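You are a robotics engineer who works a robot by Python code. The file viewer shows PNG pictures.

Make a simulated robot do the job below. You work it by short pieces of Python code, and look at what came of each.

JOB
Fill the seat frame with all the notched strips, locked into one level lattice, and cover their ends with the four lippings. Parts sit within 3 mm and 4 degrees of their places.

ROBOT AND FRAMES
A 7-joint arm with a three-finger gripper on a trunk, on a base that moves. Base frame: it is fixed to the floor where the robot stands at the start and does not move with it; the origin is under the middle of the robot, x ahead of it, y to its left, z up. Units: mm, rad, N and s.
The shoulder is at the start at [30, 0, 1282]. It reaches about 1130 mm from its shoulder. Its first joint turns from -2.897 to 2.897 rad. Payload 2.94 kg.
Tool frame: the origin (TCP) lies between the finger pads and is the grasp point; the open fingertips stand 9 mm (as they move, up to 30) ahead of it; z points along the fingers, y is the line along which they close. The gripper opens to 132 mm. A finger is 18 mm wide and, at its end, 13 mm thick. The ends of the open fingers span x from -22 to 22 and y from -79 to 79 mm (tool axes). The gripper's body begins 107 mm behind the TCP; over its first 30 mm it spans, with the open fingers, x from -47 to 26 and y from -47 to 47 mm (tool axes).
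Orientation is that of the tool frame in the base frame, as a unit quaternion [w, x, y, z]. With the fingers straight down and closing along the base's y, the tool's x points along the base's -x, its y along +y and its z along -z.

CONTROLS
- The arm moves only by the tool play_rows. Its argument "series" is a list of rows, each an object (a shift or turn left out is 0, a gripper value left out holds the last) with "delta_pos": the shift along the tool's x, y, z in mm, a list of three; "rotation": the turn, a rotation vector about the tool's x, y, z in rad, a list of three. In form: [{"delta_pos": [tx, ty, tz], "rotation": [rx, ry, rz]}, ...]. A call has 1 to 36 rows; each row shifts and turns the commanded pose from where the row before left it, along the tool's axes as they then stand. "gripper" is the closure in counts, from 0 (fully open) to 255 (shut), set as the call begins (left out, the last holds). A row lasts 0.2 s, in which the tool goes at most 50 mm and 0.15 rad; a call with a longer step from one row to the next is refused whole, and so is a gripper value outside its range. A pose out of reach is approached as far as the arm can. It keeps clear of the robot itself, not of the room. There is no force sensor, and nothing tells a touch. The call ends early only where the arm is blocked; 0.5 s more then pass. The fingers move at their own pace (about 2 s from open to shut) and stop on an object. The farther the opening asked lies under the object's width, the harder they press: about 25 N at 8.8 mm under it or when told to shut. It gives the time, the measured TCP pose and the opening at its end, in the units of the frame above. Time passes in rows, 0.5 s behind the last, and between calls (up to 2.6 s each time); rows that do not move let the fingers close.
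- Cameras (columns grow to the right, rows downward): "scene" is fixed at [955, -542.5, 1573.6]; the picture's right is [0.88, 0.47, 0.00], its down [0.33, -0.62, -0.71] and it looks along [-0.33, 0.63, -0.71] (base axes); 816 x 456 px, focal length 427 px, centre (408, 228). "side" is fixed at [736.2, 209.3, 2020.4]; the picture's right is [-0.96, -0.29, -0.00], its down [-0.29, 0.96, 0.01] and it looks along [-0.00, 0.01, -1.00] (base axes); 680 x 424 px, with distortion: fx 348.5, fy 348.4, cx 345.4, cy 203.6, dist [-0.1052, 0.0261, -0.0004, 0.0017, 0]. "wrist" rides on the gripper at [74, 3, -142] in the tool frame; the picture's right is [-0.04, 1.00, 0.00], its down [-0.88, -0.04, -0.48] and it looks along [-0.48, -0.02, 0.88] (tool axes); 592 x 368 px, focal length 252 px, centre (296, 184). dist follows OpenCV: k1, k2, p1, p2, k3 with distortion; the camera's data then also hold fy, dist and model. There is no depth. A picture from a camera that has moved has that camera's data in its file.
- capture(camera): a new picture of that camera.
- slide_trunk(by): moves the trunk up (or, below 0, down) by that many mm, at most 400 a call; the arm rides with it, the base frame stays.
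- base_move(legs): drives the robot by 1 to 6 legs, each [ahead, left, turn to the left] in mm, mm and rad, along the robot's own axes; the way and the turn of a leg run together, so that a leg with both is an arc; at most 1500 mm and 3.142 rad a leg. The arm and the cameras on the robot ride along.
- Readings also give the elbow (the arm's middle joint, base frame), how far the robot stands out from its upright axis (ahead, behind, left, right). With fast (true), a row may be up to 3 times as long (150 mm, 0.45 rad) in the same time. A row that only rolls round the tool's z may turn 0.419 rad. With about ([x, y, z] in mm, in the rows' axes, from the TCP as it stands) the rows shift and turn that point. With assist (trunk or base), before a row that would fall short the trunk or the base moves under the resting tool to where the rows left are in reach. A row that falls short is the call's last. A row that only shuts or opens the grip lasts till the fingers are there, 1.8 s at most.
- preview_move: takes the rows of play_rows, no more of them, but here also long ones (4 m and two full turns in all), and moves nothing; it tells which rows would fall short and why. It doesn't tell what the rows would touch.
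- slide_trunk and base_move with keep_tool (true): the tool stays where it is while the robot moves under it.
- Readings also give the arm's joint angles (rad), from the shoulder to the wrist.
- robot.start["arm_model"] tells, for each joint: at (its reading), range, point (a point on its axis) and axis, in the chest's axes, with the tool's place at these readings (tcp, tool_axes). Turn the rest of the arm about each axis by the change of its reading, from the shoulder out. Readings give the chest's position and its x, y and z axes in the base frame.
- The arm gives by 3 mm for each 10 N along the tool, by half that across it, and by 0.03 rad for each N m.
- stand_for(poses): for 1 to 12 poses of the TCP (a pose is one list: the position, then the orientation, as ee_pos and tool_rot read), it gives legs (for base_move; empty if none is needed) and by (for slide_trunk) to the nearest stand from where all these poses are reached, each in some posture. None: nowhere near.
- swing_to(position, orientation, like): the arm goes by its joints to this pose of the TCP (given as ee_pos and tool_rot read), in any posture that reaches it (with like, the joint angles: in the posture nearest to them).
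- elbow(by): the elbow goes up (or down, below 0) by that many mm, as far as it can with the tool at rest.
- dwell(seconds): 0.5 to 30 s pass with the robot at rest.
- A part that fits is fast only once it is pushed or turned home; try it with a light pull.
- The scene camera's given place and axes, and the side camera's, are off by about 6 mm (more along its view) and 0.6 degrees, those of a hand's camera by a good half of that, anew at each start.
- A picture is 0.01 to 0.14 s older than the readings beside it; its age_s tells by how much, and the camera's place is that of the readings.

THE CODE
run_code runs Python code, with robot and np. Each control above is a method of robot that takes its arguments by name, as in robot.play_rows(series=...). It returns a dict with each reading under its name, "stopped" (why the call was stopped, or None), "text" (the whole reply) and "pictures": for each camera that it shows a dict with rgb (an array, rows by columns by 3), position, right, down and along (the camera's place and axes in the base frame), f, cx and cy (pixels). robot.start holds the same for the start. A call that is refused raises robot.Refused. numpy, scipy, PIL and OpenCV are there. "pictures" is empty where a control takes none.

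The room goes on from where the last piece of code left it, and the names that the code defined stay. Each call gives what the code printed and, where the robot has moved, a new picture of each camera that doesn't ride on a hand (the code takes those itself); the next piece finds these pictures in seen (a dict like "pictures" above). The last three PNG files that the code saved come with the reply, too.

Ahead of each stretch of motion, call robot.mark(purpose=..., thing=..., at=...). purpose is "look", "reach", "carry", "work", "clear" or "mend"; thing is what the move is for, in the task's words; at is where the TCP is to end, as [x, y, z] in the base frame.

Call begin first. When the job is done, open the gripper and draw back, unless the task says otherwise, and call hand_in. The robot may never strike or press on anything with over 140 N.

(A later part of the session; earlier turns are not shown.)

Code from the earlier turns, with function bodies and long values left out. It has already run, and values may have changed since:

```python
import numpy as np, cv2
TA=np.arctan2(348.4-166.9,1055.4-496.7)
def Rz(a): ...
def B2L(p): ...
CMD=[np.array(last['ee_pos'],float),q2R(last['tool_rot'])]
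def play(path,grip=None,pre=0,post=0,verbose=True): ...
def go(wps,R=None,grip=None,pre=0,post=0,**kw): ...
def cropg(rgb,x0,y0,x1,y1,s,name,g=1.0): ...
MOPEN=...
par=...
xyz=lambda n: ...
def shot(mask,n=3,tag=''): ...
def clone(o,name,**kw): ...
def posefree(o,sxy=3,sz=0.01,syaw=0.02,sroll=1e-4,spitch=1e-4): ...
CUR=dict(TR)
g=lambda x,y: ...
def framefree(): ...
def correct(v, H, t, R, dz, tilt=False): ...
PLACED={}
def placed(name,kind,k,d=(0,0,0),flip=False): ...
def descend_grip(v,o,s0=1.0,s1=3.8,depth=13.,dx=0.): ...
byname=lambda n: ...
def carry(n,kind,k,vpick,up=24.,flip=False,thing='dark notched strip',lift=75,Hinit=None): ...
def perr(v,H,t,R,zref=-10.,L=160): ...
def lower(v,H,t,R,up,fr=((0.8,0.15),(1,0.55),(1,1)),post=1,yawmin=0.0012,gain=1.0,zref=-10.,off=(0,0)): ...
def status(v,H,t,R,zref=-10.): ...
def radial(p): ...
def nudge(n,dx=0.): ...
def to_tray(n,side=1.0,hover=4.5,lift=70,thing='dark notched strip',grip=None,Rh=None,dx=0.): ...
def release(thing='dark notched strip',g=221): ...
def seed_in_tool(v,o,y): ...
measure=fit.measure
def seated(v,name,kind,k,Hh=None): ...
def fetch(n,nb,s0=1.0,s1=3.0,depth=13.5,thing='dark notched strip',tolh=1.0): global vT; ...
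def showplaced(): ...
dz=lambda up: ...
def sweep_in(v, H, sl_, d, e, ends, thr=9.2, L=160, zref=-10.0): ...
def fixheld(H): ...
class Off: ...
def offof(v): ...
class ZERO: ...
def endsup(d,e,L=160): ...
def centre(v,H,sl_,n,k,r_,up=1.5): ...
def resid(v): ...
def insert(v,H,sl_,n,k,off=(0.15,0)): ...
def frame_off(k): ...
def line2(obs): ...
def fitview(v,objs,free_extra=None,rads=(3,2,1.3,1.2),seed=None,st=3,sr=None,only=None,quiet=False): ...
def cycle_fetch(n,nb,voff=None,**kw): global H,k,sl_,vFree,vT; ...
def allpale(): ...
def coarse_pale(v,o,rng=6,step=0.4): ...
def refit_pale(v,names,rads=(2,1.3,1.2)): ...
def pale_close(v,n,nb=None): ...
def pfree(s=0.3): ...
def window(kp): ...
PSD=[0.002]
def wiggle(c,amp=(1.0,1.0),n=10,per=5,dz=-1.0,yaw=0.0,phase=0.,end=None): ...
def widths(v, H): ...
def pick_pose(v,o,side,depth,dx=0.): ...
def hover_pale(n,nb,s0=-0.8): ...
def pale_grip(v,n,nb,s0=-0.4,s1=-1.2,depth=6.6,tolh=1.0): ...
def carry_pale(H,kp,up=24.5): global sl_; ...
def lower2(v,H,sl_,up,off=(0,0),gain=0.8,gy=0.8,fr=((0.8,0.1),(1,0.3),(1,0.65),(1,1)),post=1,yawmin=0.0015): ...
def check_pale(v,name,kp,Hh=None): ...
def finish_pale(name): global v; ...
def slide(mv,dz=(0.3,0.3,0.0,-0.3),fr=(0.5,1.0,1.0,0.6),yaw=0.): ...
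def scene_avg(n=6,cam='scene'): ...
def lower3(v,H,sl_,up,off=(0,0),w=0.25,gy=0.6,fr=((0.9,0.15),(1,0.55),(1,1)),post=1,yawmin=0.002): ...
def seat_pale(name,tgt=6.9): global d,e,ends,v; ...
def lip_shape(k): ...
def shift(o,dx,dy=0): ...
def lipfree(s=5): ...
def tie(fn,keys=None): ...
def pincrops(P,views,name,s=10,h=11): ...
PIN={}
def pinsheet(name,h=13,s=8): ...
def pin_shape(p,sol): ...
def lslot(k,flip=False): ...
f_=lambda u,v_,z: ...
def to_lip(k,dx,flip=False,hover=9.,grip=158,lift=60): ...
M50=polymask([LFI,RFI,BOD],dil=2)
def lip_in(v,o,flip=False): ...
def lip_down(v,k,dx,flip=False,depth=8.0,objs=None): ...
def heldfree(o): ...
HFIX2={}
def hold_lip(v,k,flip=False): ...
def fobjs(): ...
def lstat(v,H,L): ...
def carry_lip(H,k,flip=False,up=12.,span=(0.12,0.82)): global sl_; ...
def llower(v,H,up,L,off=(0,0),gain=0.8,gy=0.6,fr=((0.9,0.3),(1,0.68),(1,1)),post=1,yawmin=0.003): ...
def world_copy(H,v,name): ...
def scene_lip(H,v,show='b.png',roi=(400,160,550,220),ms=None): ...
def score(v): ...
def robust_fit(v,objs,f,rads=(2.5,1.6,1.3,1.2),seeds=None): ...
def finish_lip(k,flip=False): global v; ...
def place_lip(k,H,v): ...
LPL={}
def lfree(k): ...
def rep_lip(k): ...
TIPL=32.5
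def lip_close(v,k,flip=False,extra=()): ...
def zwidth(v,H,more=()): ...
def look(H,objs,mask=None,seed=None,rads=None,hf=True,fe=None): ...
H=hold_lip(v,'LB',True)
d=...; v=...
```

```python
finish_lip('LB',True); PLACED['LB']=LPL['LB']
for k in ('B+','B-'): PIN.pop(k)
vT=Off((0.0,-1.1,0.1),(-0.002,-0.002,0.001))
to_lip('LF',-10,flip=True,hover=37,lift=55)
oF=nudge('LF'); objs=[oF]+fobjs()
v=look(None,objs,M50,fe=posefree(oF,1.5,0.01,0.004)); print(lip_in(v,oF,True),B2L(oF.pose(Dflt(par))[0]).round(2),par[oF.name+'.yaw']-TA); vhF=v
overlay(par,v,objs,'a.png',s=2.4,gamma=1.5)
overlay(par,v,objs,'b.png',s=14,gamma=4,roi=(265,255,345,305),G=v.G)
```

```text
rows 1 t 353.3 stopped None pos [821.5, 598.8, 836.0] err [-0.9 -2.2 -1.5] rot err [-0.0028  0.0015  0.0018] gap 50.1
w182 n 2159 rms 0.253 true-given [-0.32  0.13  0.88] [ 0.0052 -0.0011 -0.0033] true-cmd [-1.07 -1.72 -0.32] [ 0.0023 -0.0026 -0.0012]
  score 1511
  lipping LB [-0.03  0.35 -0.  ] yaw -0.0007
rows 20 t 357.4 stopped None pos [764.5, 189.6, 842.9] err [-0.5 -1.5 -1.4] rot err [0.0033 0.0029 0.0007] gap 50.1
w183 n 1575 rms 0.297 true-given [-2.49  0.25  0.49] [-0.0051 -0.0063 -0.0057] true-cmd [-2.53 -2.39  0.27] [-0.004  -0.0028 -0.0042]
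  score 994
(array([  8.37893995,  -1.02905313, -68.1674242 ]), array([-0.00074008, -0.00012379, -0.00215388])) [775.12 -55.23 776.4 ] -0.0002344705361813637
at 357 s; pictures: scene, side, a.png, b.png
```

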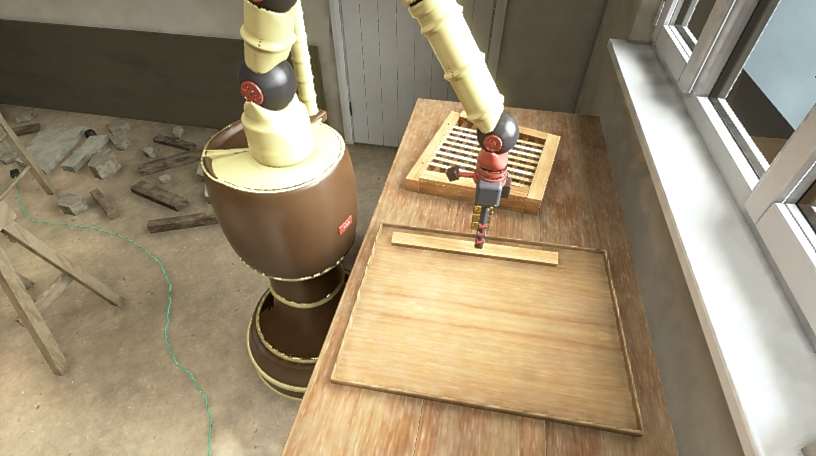

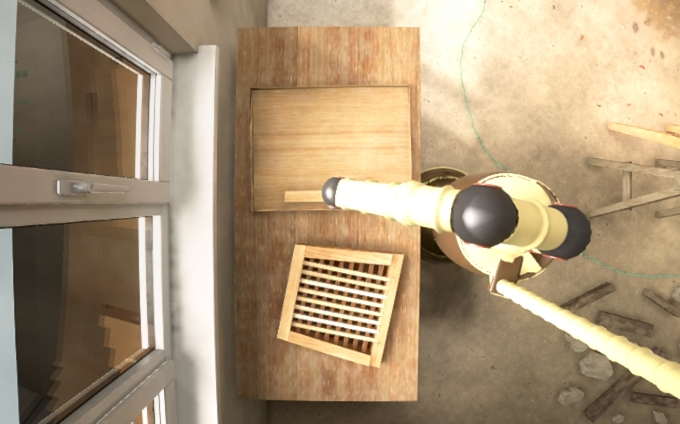

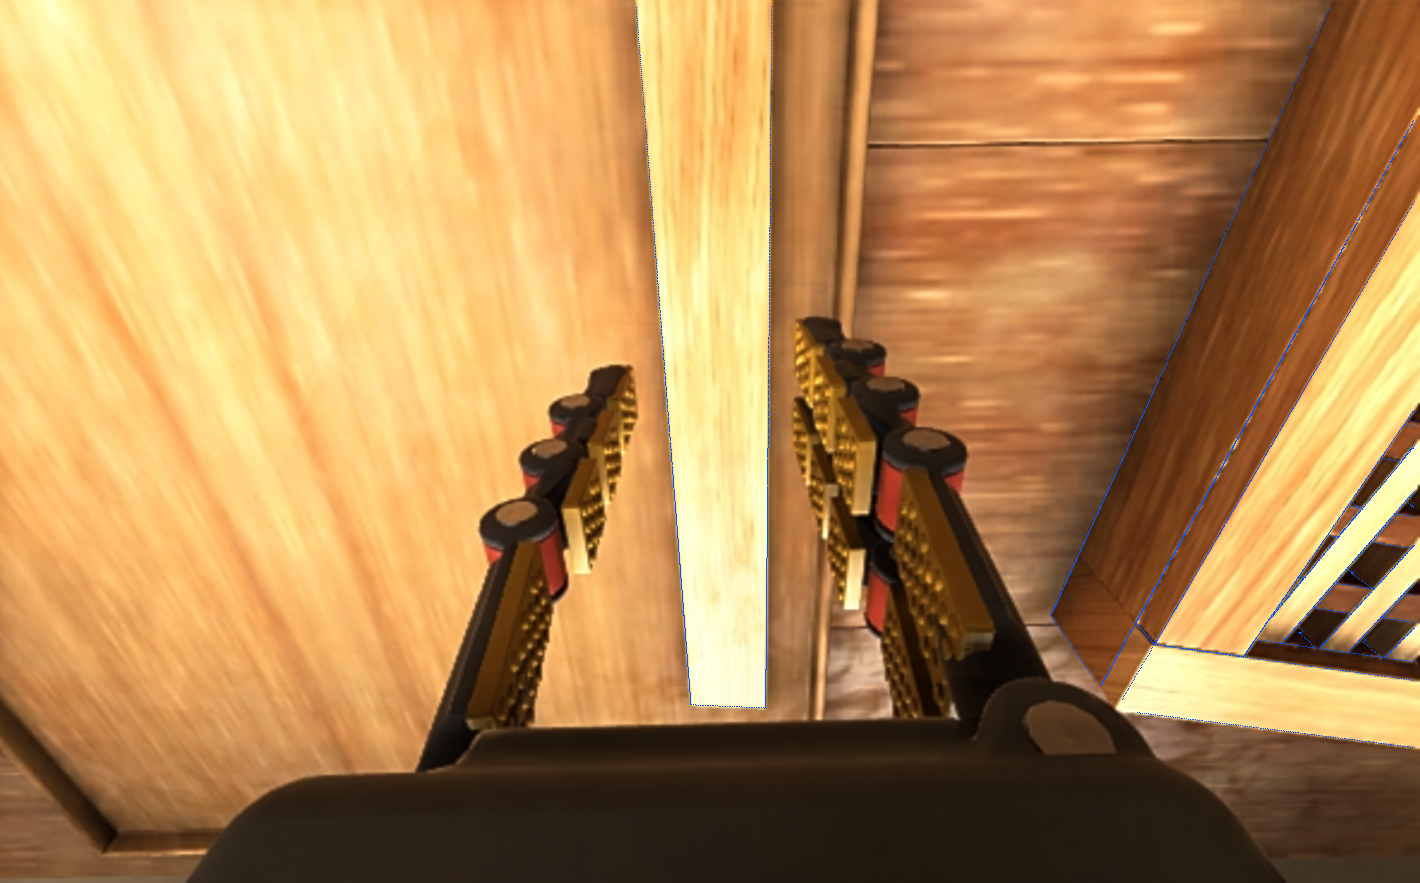

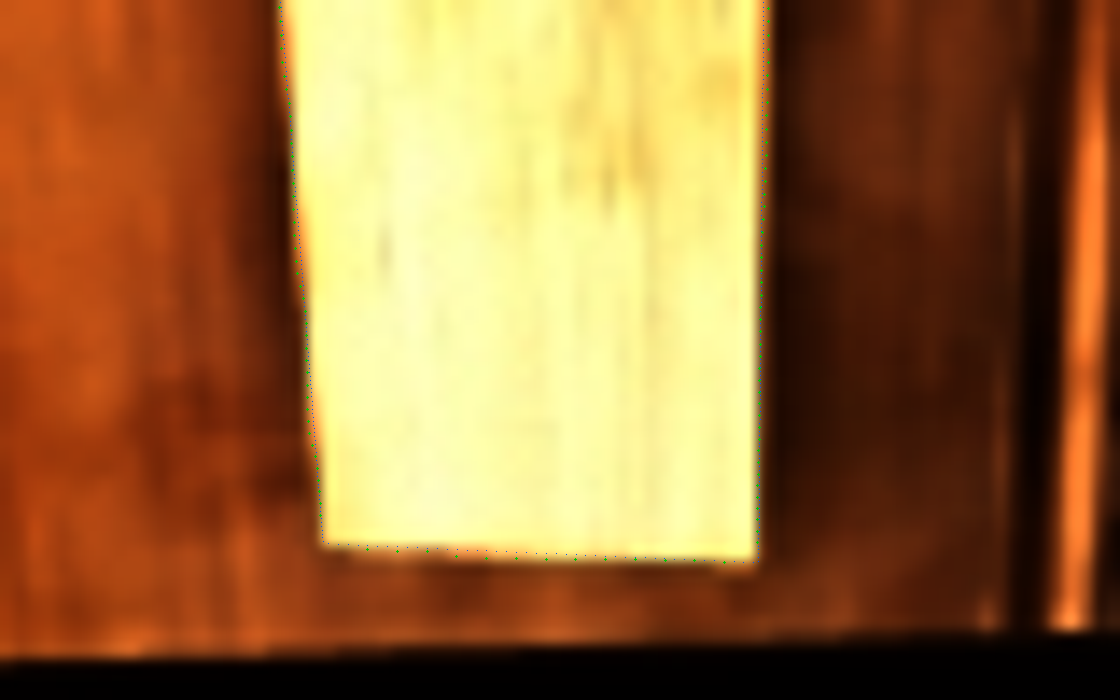

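```python
def lip_down2(v,k,dx,flip,depth,objs):
    o=CUR[k]; t,R=o.pose(Dflt(par)); pt,Rt=v.tool(Dflt(par))
    if flip: R=R@Rz(np.pi)
    dp=t+R@[dx,-0.25,0]+[0,0,TIPL-depth]-pt
    play([(v.cmd[0]+dp*np.array([s,s,b]),v.cmd[1]) for s,b in ((0.5,0.3),(0.8,0.66),(0.8,0.88),(0.8,1))],post=1)
    v=look(None,objs,M50); a,e=lip_in(v,o,flip); print('  astride',a.round(2),e.round(4)); return v,a,e
v,a,e=lip_down2(v,'LF',-8.4,True,8.2,objs); vaF=v
if -26<a[2]<-22.5 and abs(a[1])<2.5:
    v=lip_close(v,'LF',True,extra=fobjs())
overlay(par,v,list(CUR.values())+fobjs(),'a.png',s=2.4,gamma=1.5)
```

```text
rows 5 t 358.7 stopped None pos [763.4, 189.6, 798.3] err [-1.4 -2.4 -2.1] rot err [0.0053 0.0032 0.0007] gap 50.1
w184 n 1335 rms 0.372 true-given [-0.63 -1.94  1.89] [-0.0044 -0.0051 -0.0067] true-cmd [-2.67 -2.62  0.56] [-0.0036 -0.0007 -0.004 ]
  score 819
  astride [  8.14  -0.19 -24.61] [-0.0009  0.0017 -0.0012]
rows 1 t 360.0 stopped None pos [763.6, 190.1, 798.2] err [-1.2 -1.9 -2.2] rot err [0.0013 0.0026 0.0007] gap 39.4
w185 n 1261 rms 0.408 true-given [ 1.77 -0.85  1.59] [-0.007  -0.0009  0.0029] true-cmd [ 0.87 -1.89  1.02] [-0.0086  0.0035  0.0037]
  gripped [ 11.6    0.08 -25.14] [-0.0007  0.0073 -0.0046]
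at 360 s; pictures: scene, side, a.png
```

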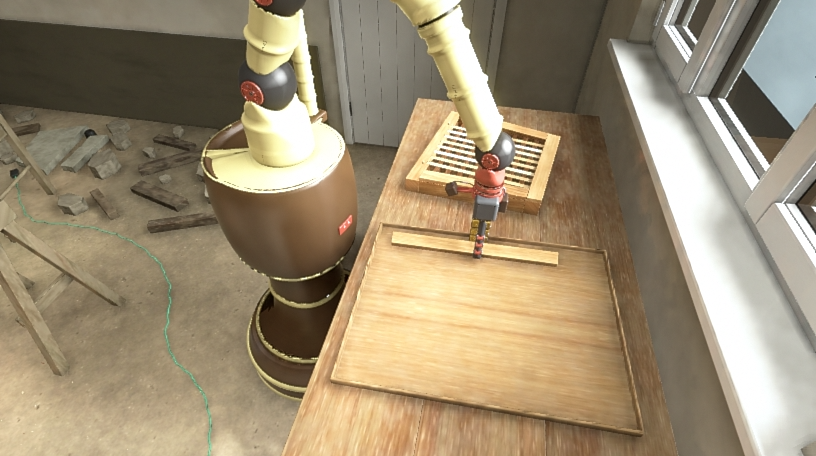

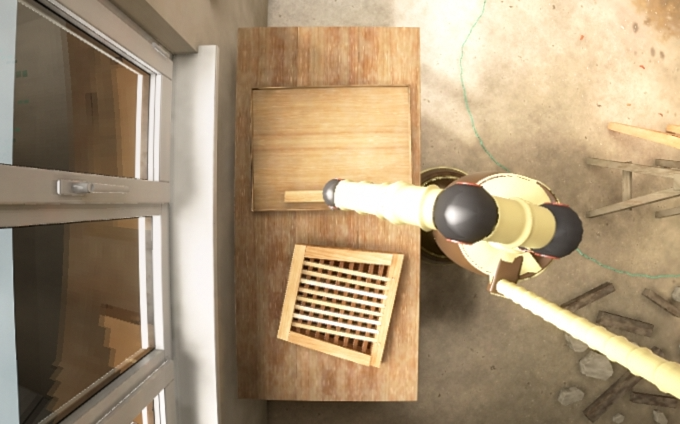

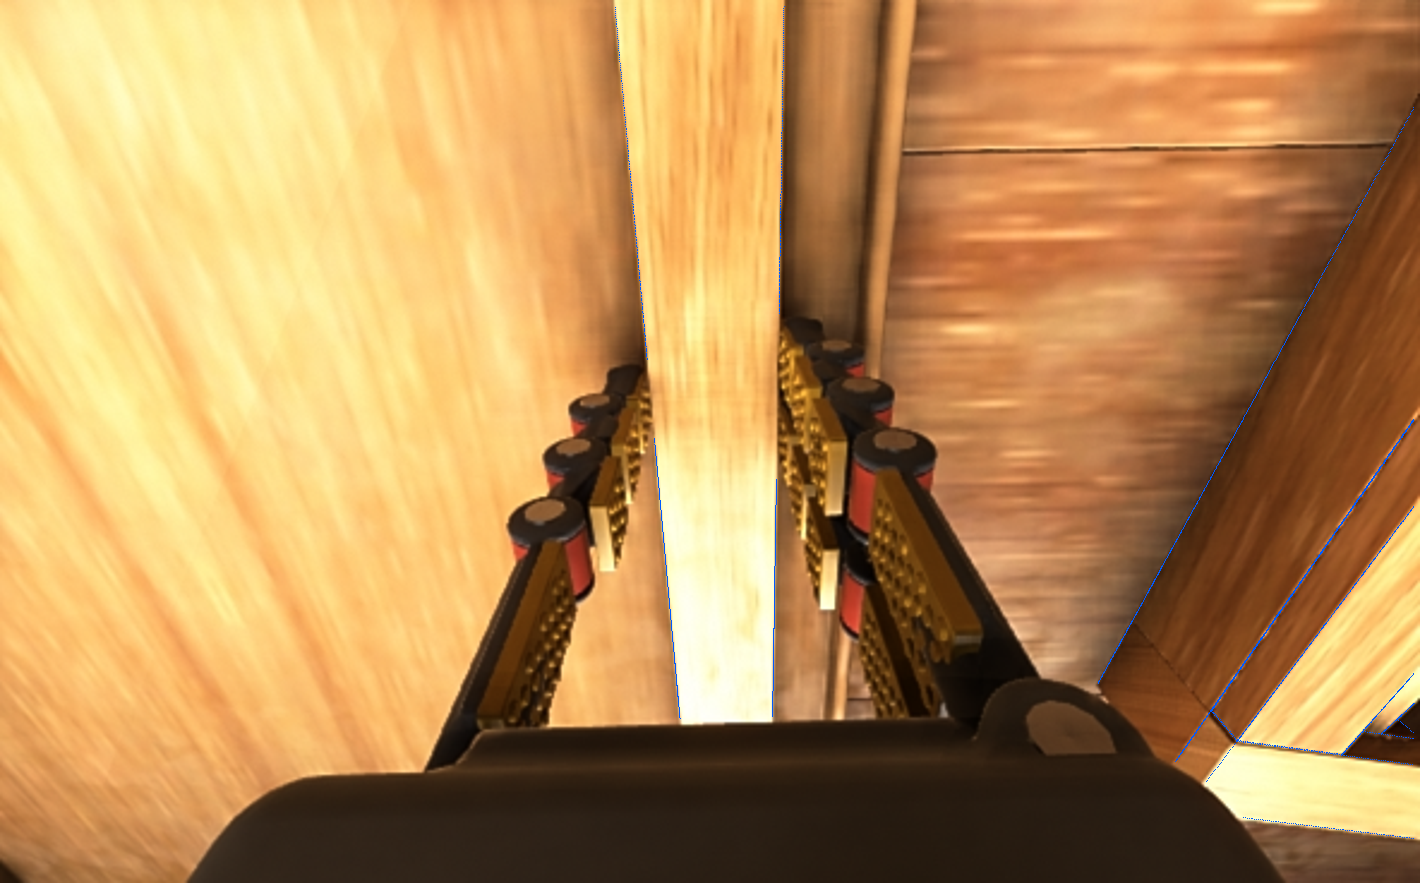

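```python
vgF=v
def ortho(w,z,x0,x1,y0,y1,res=0.6):
    xs=np.arange(x0,x1,res); ys=np.arange(y0,y1,res); X,Y=np.meshgrid(xs,ys); c,s=np.cos(TA),np.sin(TA)
    P=np.stack([c*X-s*Y,s*X+c*Y,np.full_like(X,z)],-1); uv=w.proj(Dflt(par),P).astype(np.float32)
    g=np.log(w.img[...,1:].mean(-1)+10).astype(np.float32)
    I=cv2.remap(g,uv[...,0],uv[...,1],cv2.INTER_CUBIC); bad=cv2.remap(cv2.dilate(w.mask.astype(np.float32),np.ones((5,5))),uv[...,0],uv[...,1],cv2.INTER_NEAREST,borderValue=1)>0
    I=cv2.GaussianBlur(I,(0,0),1.2)-cv2.GaussianBlur(I,(0,0),6)
    return I,bad,P
def matches(wa,wb,regs,ps=20,sr=8):
    M=[]
    for z,x0,x1,y0,y1 in regs:
        A,ba,P=ortho(wa,z,x0,x1,y0,y1); B,bb,_=ortho(wb,z,x0,x1,y0,y1); ba=cv2.dilate(ba.astype(np.uint8),np.ones((15,15)))>0; bb=cv2.dilate(bb.astype(np.uint8),np.ones((15,15)))>0
        for i in range(ps+sr,A.shape[0]-ps-sr,ps):
            for j in range(ps+sr,A.shape[1]-ps-sr,ps):
                if ba[i-ps:i+ps+1,j-ps:j+ps+1].any() or bb[i-ps-3:i+ps+4,j-ps-3:j+ps+4].any(): continue
                T=A[i-ps:i+ps+1,j-ps:j+ps+1]; r=cv2.matchTemplate(B[i-ps-sr:i+ps+sr+1,j-ps-sr:j+ps+sr+1],T,cv2.TM_CCOEFF_NORMED); a,b=np.unravel_index(r.argmax(),r.shape)
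                if r[a,b]<0.75 or min(a,b)<1 or max(a,b)>2*sr-1: continue
                gx,gy=(r[a,b+1]-r[a,b-1])/2,(r[a+1,b]-r[a-1,b])/2
                Hh=-np.array([[r[a,b+1]-2*r[a,b]+r[a,b-1],(r[a+1,b+1]-r[a+1,b-1]-r[a-1,b+1]+r[a-1,b-1])/4],[0,r[a+1,b]-2*r[a,b]+r[a-1,b]]]); Hh[1,0]=Hh[0,1]
                if np.linalg.eigvalsh(Hh).min()<=1e-4: continue
                dd=(np.linalg.solve(Hh,[gx,gy])+[b-sr,a-sr])*0.6; Pa=P[i,j]; Pb=Pa+Rz(TA)@np.r_[dd,0]
                Lw=np.linalg.cholesky(Hh/(1.02-r[a,b])*25).T
                M.append((z,wa.proj(Dflt(par),Pa),wb.proj(Dflt(par),Pb),Lw,dd))
    return M
def rayZ(p,w,uv,z):
    C,R=w.cam(p); c=w.c; f=c['f']*(1+p['wrist.f']); x=(uv[:,0]+.5-c['cx'])/f; y=(uv[:,1]+.5-c['cy'])/f
    for _ in range(3):
        sc=1+p['wrist.k1']*((x/(sc if _ else 1))**2+(y/(sc if _ else 1))**2)
    D=np.c_[x/sc,y/sc,np.ones(len(x))]@R.T; return C+D*((z-C[2])/D[:,2])[:,None]
def mres(wa,wb,M):
    z=np.array([m[0] for m in M]); ua=np.array([m[1] for m in M]); ub=np.array([m[2] for m in M]); Lw=np.array([m[3] for m in M])
    def fn(p,g):
        d=((rayZ(p,wa,ua,z)-rayZ(p,wb,ub,z))@Rz(TA))[:,:2]; r=np.einsum('nij,nj->ni',Lw,d).ravel(); return np.sign(r)*np.sqrt(2*(np.sqrt(1+r*r)-1))
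    return dict(fn=fn)
regs=[(757.9,690,900,5,125),(764.4,690,980,-260,-85)]
oA=clone(oF,'LFa'); oG=CUR['LF']
for w in (vhF,vaF,vgF):
    for k,x in zip(xyz(w.name+'.t')+xyz(w.name+'.r'),(0.3,-0.3,1.4,-0.002,-0.002,0)): par[k]=x
fr={}
for w in (vhF,vaF,vgF): fr.update({k:(par[k],0.8) for k in xyz(w.name+'.t')}); fr.update({k:(par[k],0.002) for k in xyz(w.name+'.r')})
fr.update(posefree(oA,3,0.01,0.01)); fr.update(posefree(oG,3,0.01,0.01))
ex0=[tie(lambda p:(np.array([p['LFa.x']-p[oG.name+'.x'],p['LFa.y']-p[oG.name+'.y'],0])@Rz(TA)[:,0])/0.05)]
for it,rad in enumerate((4,2.5,1.5,1.2)):
    M1=matches(vhF,vgF,regs); M2=matches(vhF,vaF,regs)
    G=measure(Dflt(par),vhF,[oA],rad=rad)+measure(Dflt(par),vaF,[oA],rad=rad)+measure(Dflt(par),vgF,[oG],rad=rad)
    sd,k_,s=solve(par,G,fr,iters=3,extra=ex0+[mres(vhF,vgF,M1),mres(vhF,vaF,M2)],sig=0.25*max(1,rad/1.5))
    dd=np.array([m[4] for m in M1]); print(len(M1),sum(m[0]<760 for m in M1),np.median(dd,0).round(2),np.median(np.abs(dd),0).round(2),k_,round(s,3),[lip_in(w,o,True)[0].round(2) for w,o in ((vhF,oA),(vaF,oA),(vgF,oG))],lip_in(vgF,oG,True)[1].round(4))
for w in (vhF,vaF,vgF): print(v3(Dflt(par),w.name+'.t').round(2),v3(Dflt(par),w.name+'.r').round(4))
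```

```text
230 81 [-0.72  1.79] [0.72 1.79] 1200 0.408 [array([  8.66,  -0.86, -68.29]), array([  9.26,  -0.32, -26.  ]), array([  8.91,   0.07, -25.45])] [-0.0008  0.0055  0.0011]
227 77 [ 0.14 -0.83] [0.16 0.84] 1194 0.249 [array([  7.18,  -1.05, -69.57]), array([  7.41,  -0.18, -25.26]), array([  7.54,   0.09, -25.67])] [-0.0008  0.0027 -0.0004]
228 78 [0.02 0.19] [0.07 0.21] 1182 0.202 [array([  7.29,  -1.04, -69.33]), array([  7.44,  -0.19, -25.6 ]), array([  7.6 ,   0.08, -25.65])] [-0.0008  0.0033  0.0001]
228 78 [ 0.01 -0.  ] [0.06 0.03] 1187 0.203 [array([  7.2 ,  -1.03, -69.34]), array([  7.4 ,  -0.19, -25.57]), array([  7.52,   0.08, -25.66])] [-0.0008  0.0031  0.0003]
[-0.87  0.62  1.65] [-0.0005 -0.004   0.0004]
[ 1.27 -1.22  2.86] [-0.0004 -0.004  -0.0006]
[ 0.17 -0.49  2.18] [-0.0011 -0.0033  0.001 ]
at 360 s; pictures: none, as the robot has not moved
```

```python
par['LFL']=415.3
H=hold_lip(vgF,'LF',True); CUR.pop('LF'); par['HLF.pitch']=0.001; fixheld(H); PSD[0]=0.0008
vF=Off((-0.3,-1.5,0.3),(0.003,-0.002,-0.001))
v=carry_lip(H,'LF',True,up=16.5); d,e,ends=lstat(v,H,120)
overlay(par,v,fobjs()+[H],'a.png',s=2,gamma=1.5)
zwidth(v,H)
S1=scene_lip(H,v,roi=(390,95,500,205))
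```

```text
rows 21 t 364.3 stopped None pos [484.3, 538.4, 856.2] err [-1.9 -3.9 -0.5] rot err [0.0011 0.0005 0.0015] gap 39.4
w186 n 2379 rms 0.236 true-given [-0.79 -0.62  0.99] [ 0.0013  0.0001 -0.0004] true-cmd [-2.36 -4.3   1.25] [ 0.001  -0.0004  0.002 ]
  score 1734
  in hand [  7.52   0.27 -25.63] [-0.0007  0.0012  0.0003] q [-1.014, 0.159, 0.688, 1.751, 0.003, 0.545, -0.653]
  >> along 2.65 across -2.18 up 17.49 at pins [-1.81 -2.55] up at pins [17.69 17.29] yaw 0.0031 roll -0.0017
  by width: dx 0.02 dz 0.87 pitch 0.0010 sd 0.22
  scene: n 2790 shift [ 2.23 -0.08  0.86] pos [ 4.86 -2.24 18.35] sd 0.35 1.07 0.77 pitch*100 0.07
at 364 s; pictures: scene, side, a.png, b.png
```

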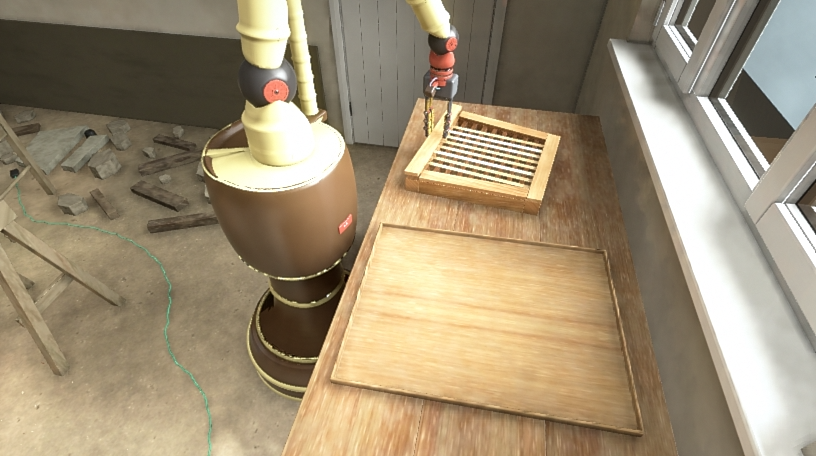

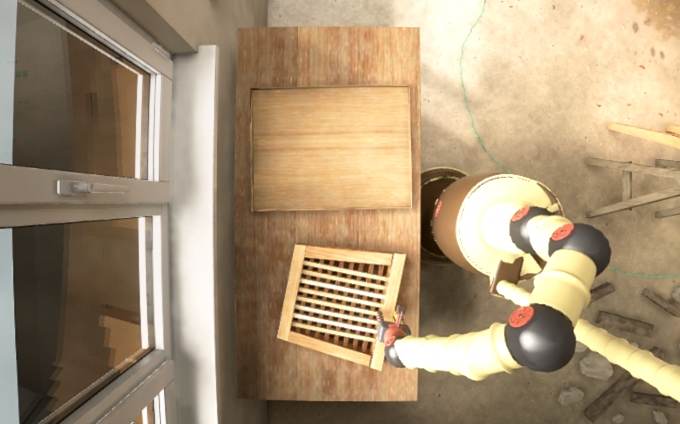

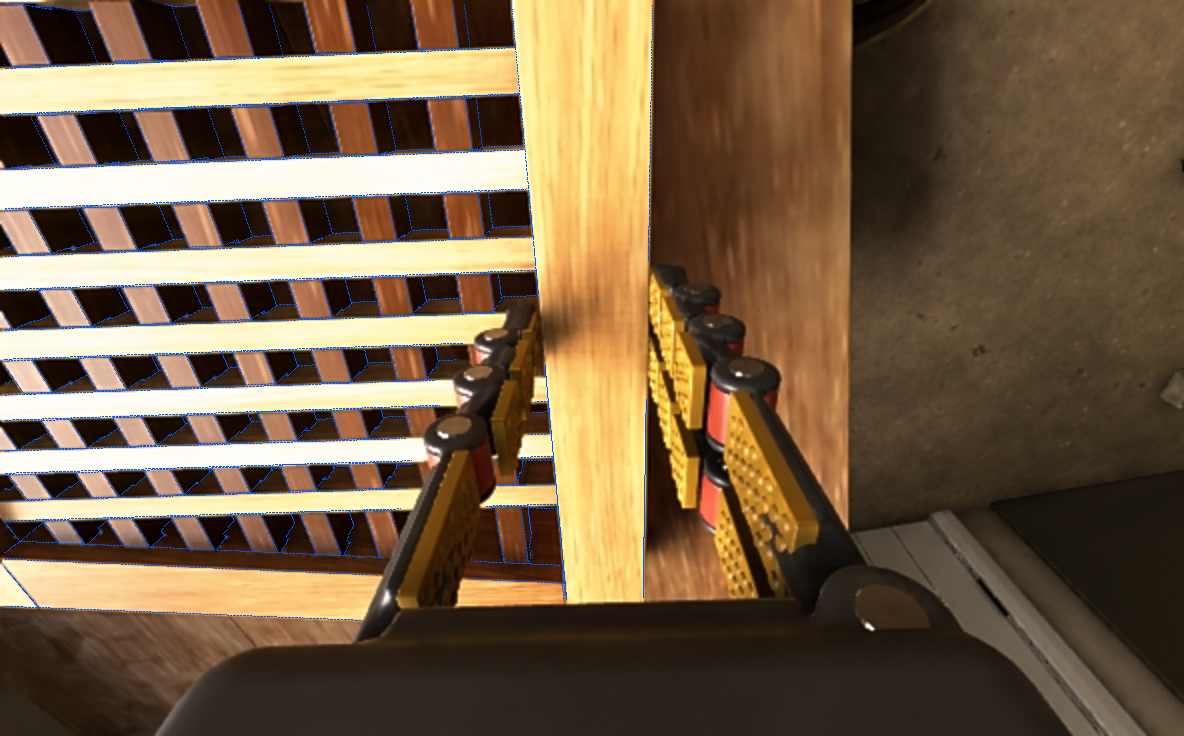

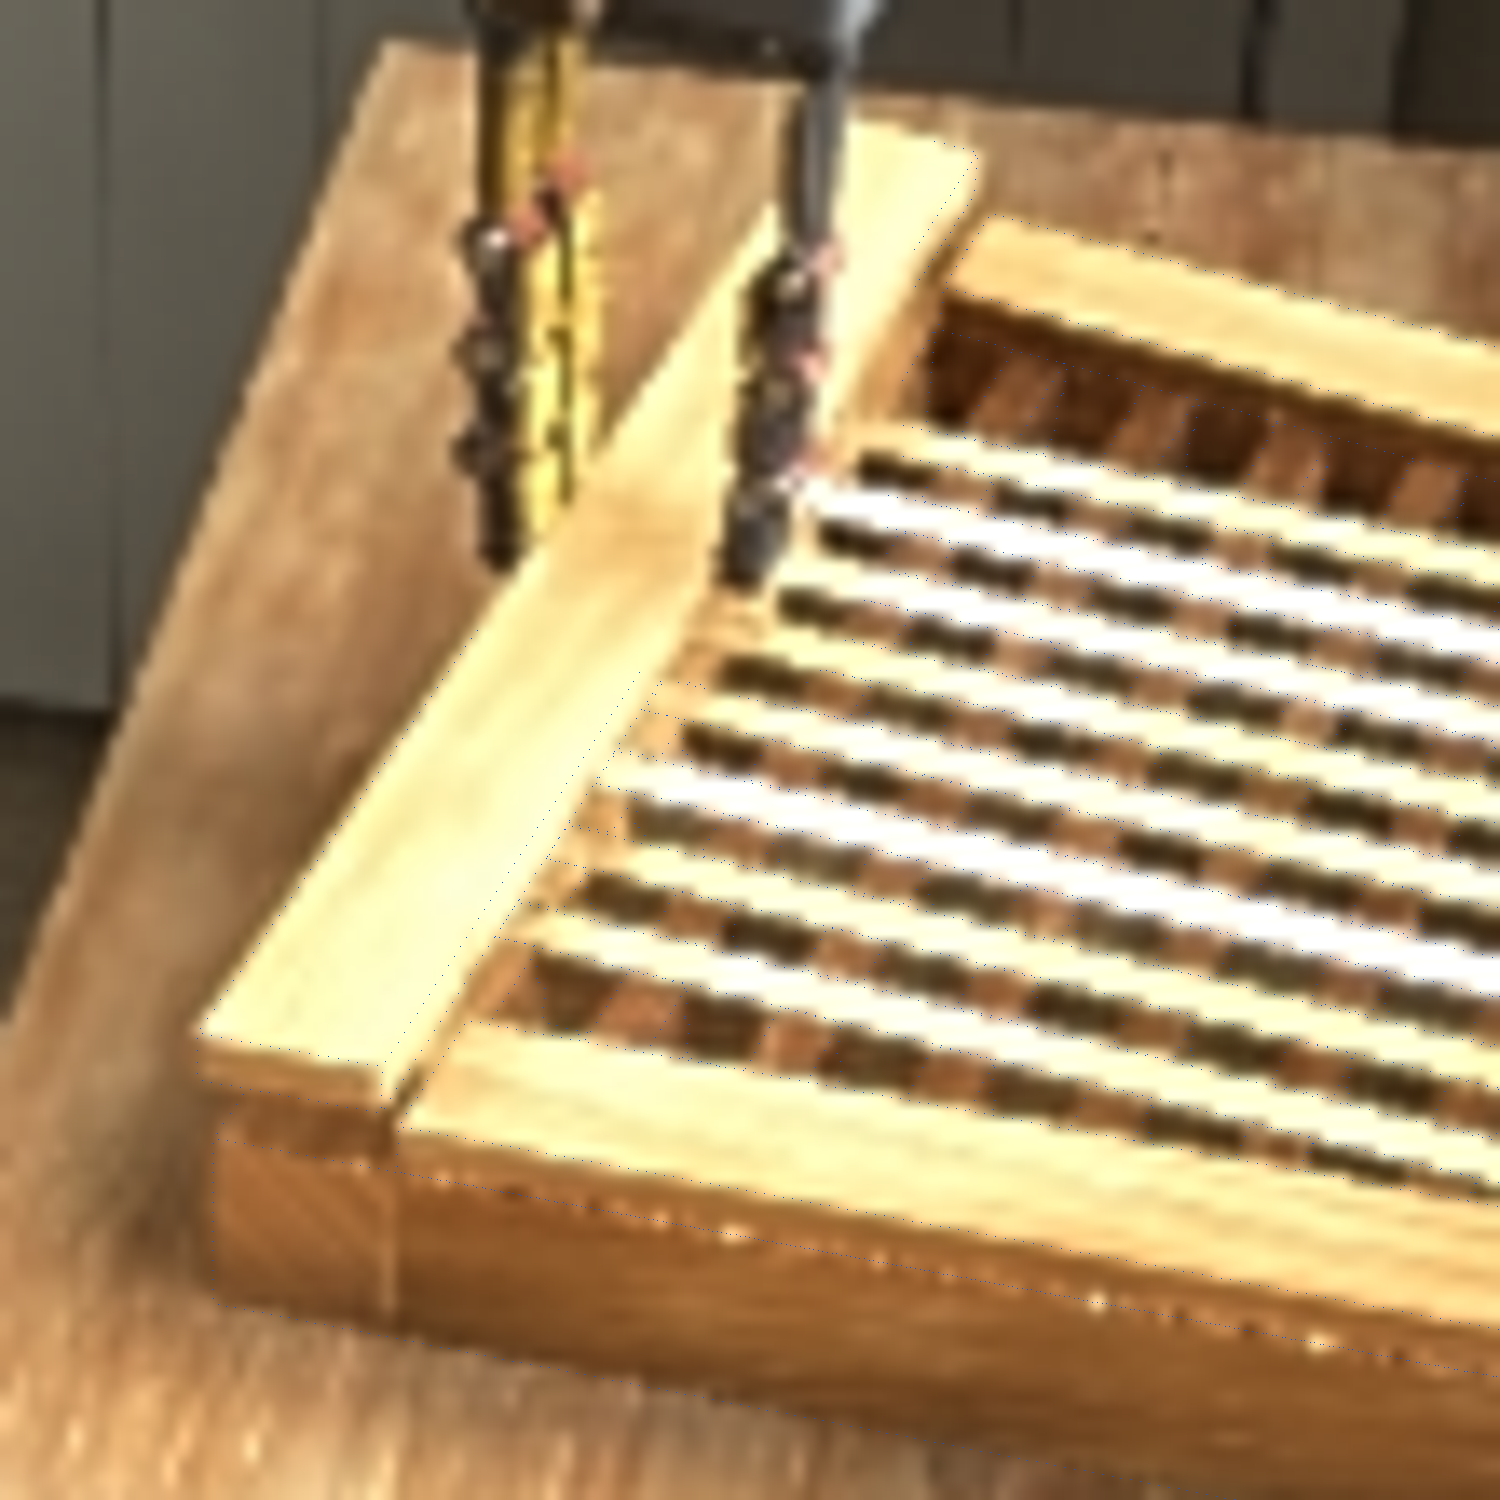

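```python
par['HLF.z']+=0.85; par['HLF.x']+=1.3; fixheld(H)
v,d,e,ends=llower(v,H,13.0,120,off=(0,-1.0),gain=0.8,gy=0.6,fr=((0.6,0.4),(1,0.8),(1,1)))
S1=scene_lip(H,v,show=None)
```

```text
rows 4 t 365.2 stopped None pos [487.4, 542.2, 850.4] err [ 0.5 -3.3 -1. ] rot err [ 0.0025 -0.0008  0.0034] gap 39.4
w187 n 2257 rms 0.229 true-given [-0.33 -0.3  -0.65] [-0.0004  0.001  -0.    ] true-cmd [-0.21 -3.52  0.88] [ 0.0013 -0.0008  0.0038]
  score 1651
  in hand [  8.82   0.29 -24.78] [-0.0009  0.0015  0.0003] q [-1.014, 0.176, 0.689, 1.737, 0.003, 0.538, -0.653]
  >> along 0.22 across 1.01 up 12.64 at pins [1.35 0.67] up at pins [12.76 12.51] yaw 0.0028 roll -0.0014
  scene: n 2776 shift [ 1.02 -0.03  0.23] pos [ 1.23  0.99 12.86] sd 0.35 1.07 0.78 pitch*100 0.19
at 365 s; pictures: scene, side
```

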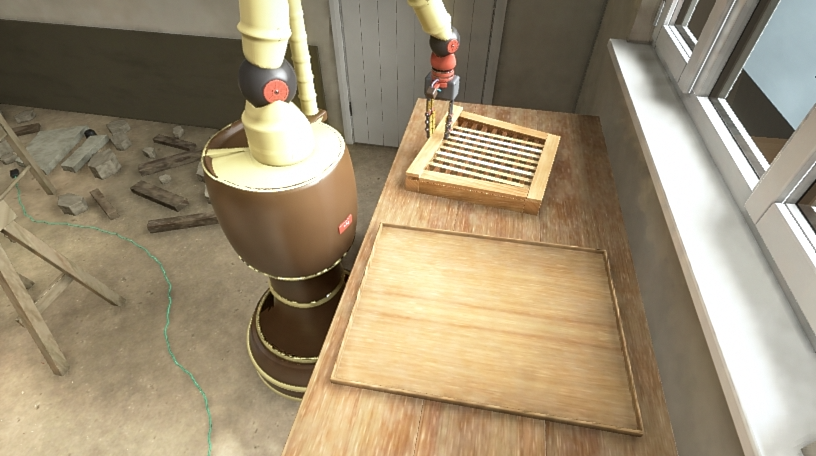

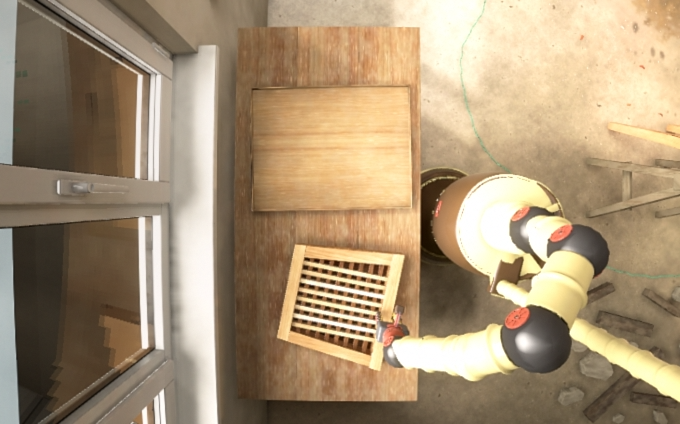

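```python
v,d,e,ends=llower(v,H,8.5,120,off=(-0.2,-1.0),gain=0.85,gy=0.6,yawmin=0.0025,fr=((1,-0.08),(1,0.0),(1,0.5),(1,1)))
S1=scene_lip(H,v,show=None)
```

```text
rows 5 t 366.3 stopped None pos [483.6, 543.9, 846.8] err [-1.5 -1.8 -0.5] rot err [0.0011 0.0005 0.0051] gap 39.4
w188 n 2233 rms 0.236 true-given [-0.1  -0.97  1.37] [ 0.0005  0.0007 -0.0013] true-cmd [-0.85 -2.68  0.8 ] [ 0.0015 -0.0008  0.0053]
  score 1645
  in hand [  8.82   0.29 -24.78] [-0.0006  0.0015  0.0003] q [-1.019, 0.183, 0.695, 1.733, 0.003, 0.531, -0.648]
  >> along -1.05 across -1.25 up 8.41 at pins [-0.9 -1.6] up at pins [8.52 8.31] yaw 0.0029 roll -0.0013
  scene: n 2780 shift [ 1.12 -0.04  0.46] pos [ 0.06 -1.28  8.88] sd 0.35 1.06 0.76 pitch*100 0.20
at 366 s; pictures: scene, side
```

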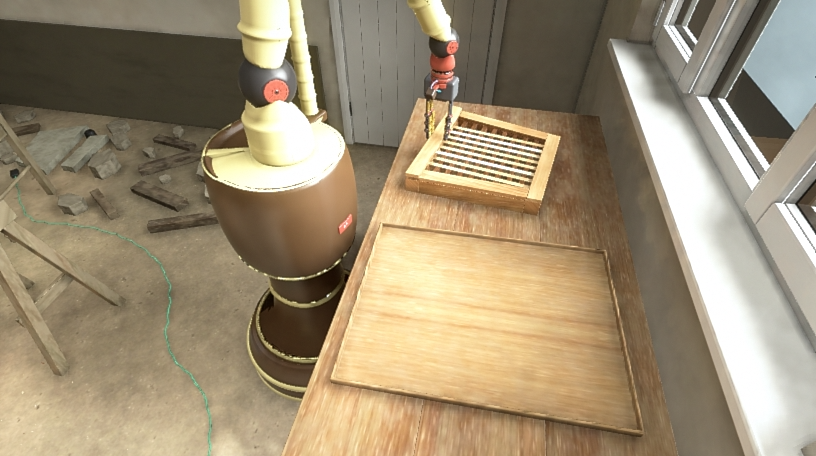

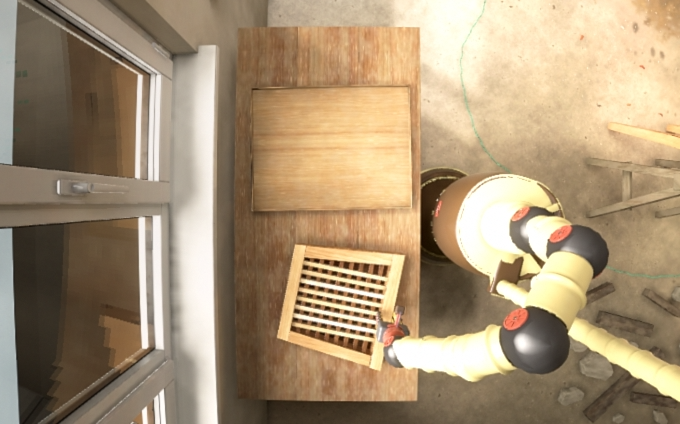

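```python
v,d,e,ends=llower(v,H,3.8,120,off=(-0.45,0.0),gain=0.8,yawmin=0.01,fr=((1,0.0),(1,0.3),(1,0.65),(1,1)))
if d[2]<5.6:
    v,d,e,ends=llower(v,H,-1.6,120,off=(-0.45,0.0),gain=0.4,yawmin=0.01,fr=((1,0.55),(1,1)))
S1=scene_lip(H,v,roi=(390,95,500,205))
```

```text
rows 5 t 367.5 stopped None pos [485.0, 542.9, 841.8] err [-1.2 -2.4 -0.8] rot err [-0.0004  0.0019  0.0023] gap 39.4
w189 n 2234 rms 0.220 true-given [ 0.44 -0.84  1.69] [-0.0006  0.0001 -0.0003] true-cmd [-0.79 -1.99  0.41] [ 0.0002 -0.0006  0.0035]
  score 1669
  in hand [  8.82   0.27 -24.78] [-0.0006  0.0015  0.0003] q [-1.018, 0.192, 0.698, 1.728, 0.003, 0.524, -0.648]
  >> along -1.20 across -0.17 up 3.43 at pins [-0.03 -0.3 ] up at pins [3.69 3.17] yaw 0.0012 roll -0.0017
rows 3 t 368.2 stopped None pos [485.9, 542.9, 838.2] err [-0.4 -2.1  0.6] rot err [0.0023 0.0048 0.0051] gap 39.4
w190 n 2227 rms 0.218 true-given [-0.64 -0.78 -0.  ] [ 0.0013  0.0008 -0.0007] true-cmd [-0.59 -1.84  1.95] [0.0035 0.0003 0.0018]
  score 1673
  in hand [  8.82   0.26 -24.78] [-0.0005  0.0015  0.0003] q [-1.014, 0.197, 0.7, 1.726, 0.01, 0.517, -0.656]
  >> along -1.15 across 0.07 up -0.09 at pins [0.01 0.12] up at pins [-0.24  0.05] yaw -0.0004 roll -0.0022
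  scene: n 2767 shift [ 1.67 -0.09  0.62] pos [0.54 0.   0.53] sd 0.35 1.10 0.75 pitch*100 0.22
at 368 s; pictures: scene, side, b.png
```

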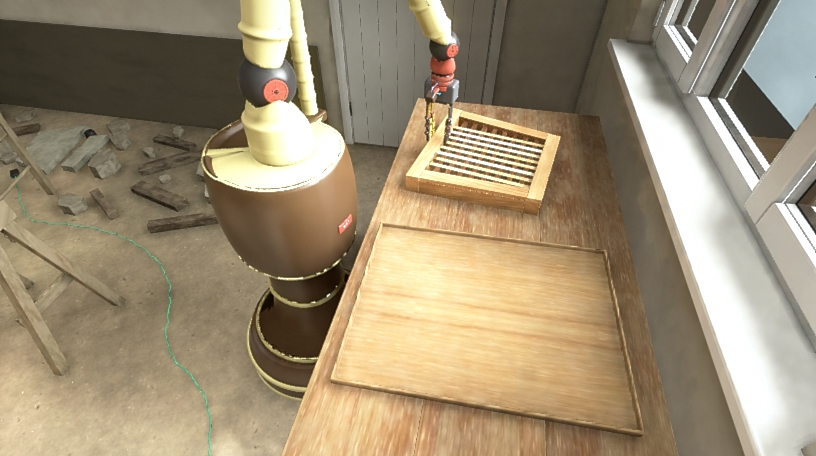

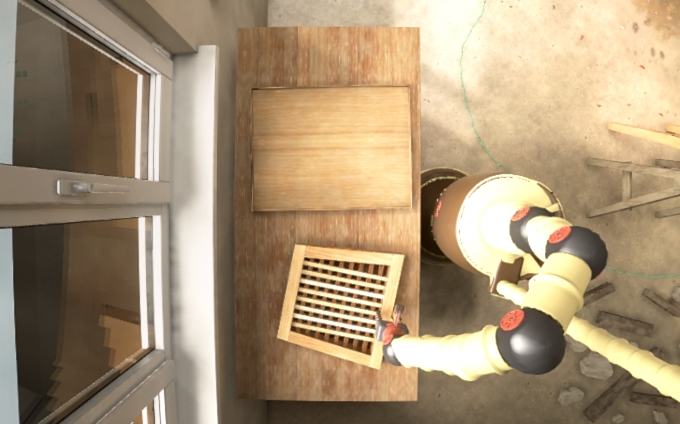

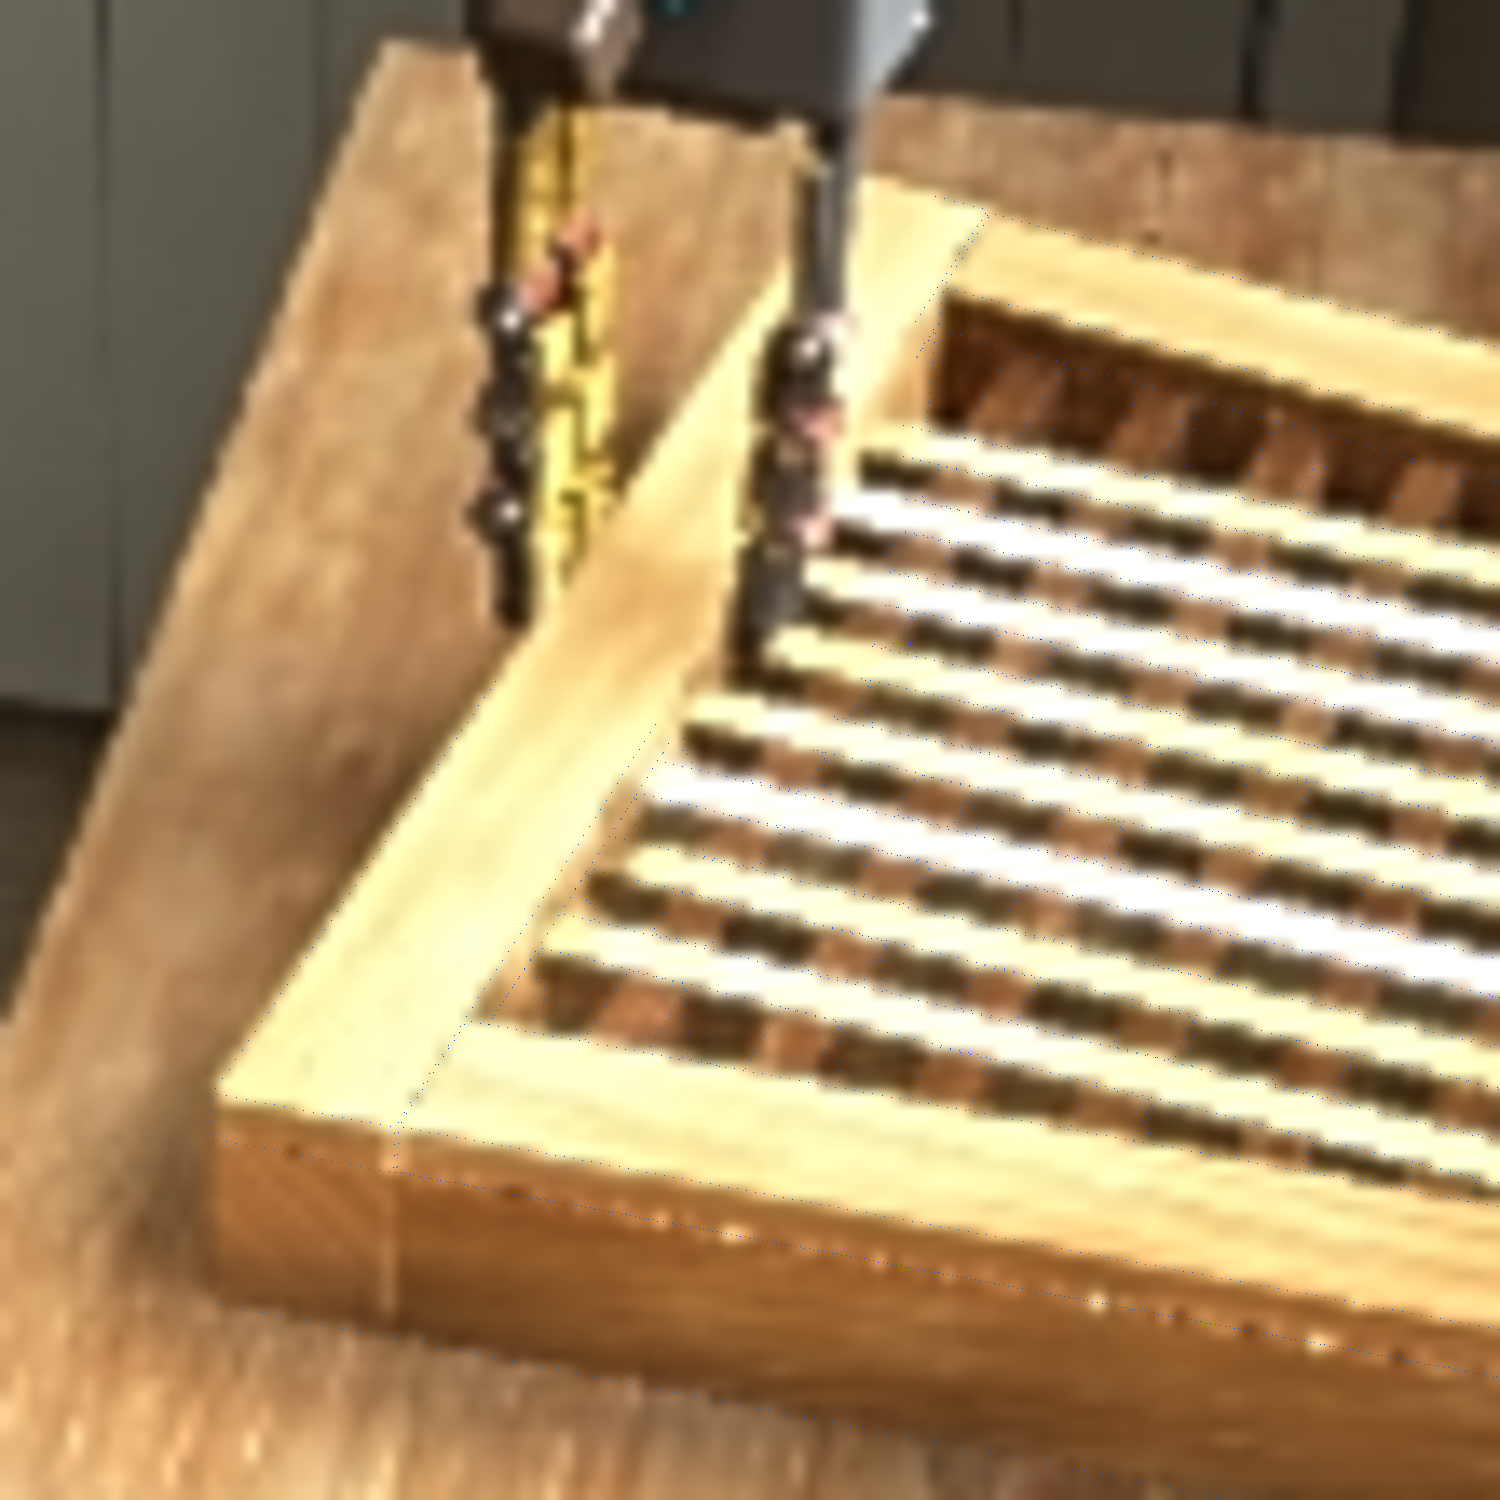

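```python
finish_lip('LF',True); PLACED['LF']=LPL['LF']; PIN.clear()
p_=CMD[0]+[0,0,190]; robot.mark(purpose='clear',thing='lipping',at=[float(a) for a in p_])
go([p_],grip=0,post=1,acc=14,vend=12)
v=shot(MOPEN); robust_fit(v,fobjs(),{})
overlay(par,v,fobjs(),'a.png',s=2.4,gamma=1.5)
S=scene_avg(10); cropg(S,395,100,575,220,8,'b.png',g=1.5)
cropg(v.img,0,0,592,368,2,'c.png',g=1.3)
```

```text
rows 1 t 369.1 stopped None pos [486.7, 543.1, 837.3] err [ 0.4 -1.9 -0.3] rot err [ 0.0023  0.0048 -0.0006] gap 50.0
w191 n 2291 rms 0.221 true-given [-0.13  0.05  0.8 ] [ 0.0003 -0.     -0.0005] true-cmd [ 0.71 -3.42  0.2 ] [0.0016 0.0021 0.0011]
  score 1714
  lipping LF [ 1.14 -0.01 -0.  ] yaw -0.0001
rows 8 t 371.0 stopped None pos [486.8, 544.7, 1026.8] err [ 0.5 -0.3 -0.8] rot err [-0.002   0.006   0.0051] gap 131.8
w192 n 1964 rms 0.255 true-given [ 0.39 -1.31  1.3 ] [ 0.0025  0.001  -0.0006] true-cmd [ 2.02 -2.76 -0.58] [0.0013 0.0042 0.0046]
  score 1394
at 371 s; pictures: scene, side, a.png, b.png, c.png
```

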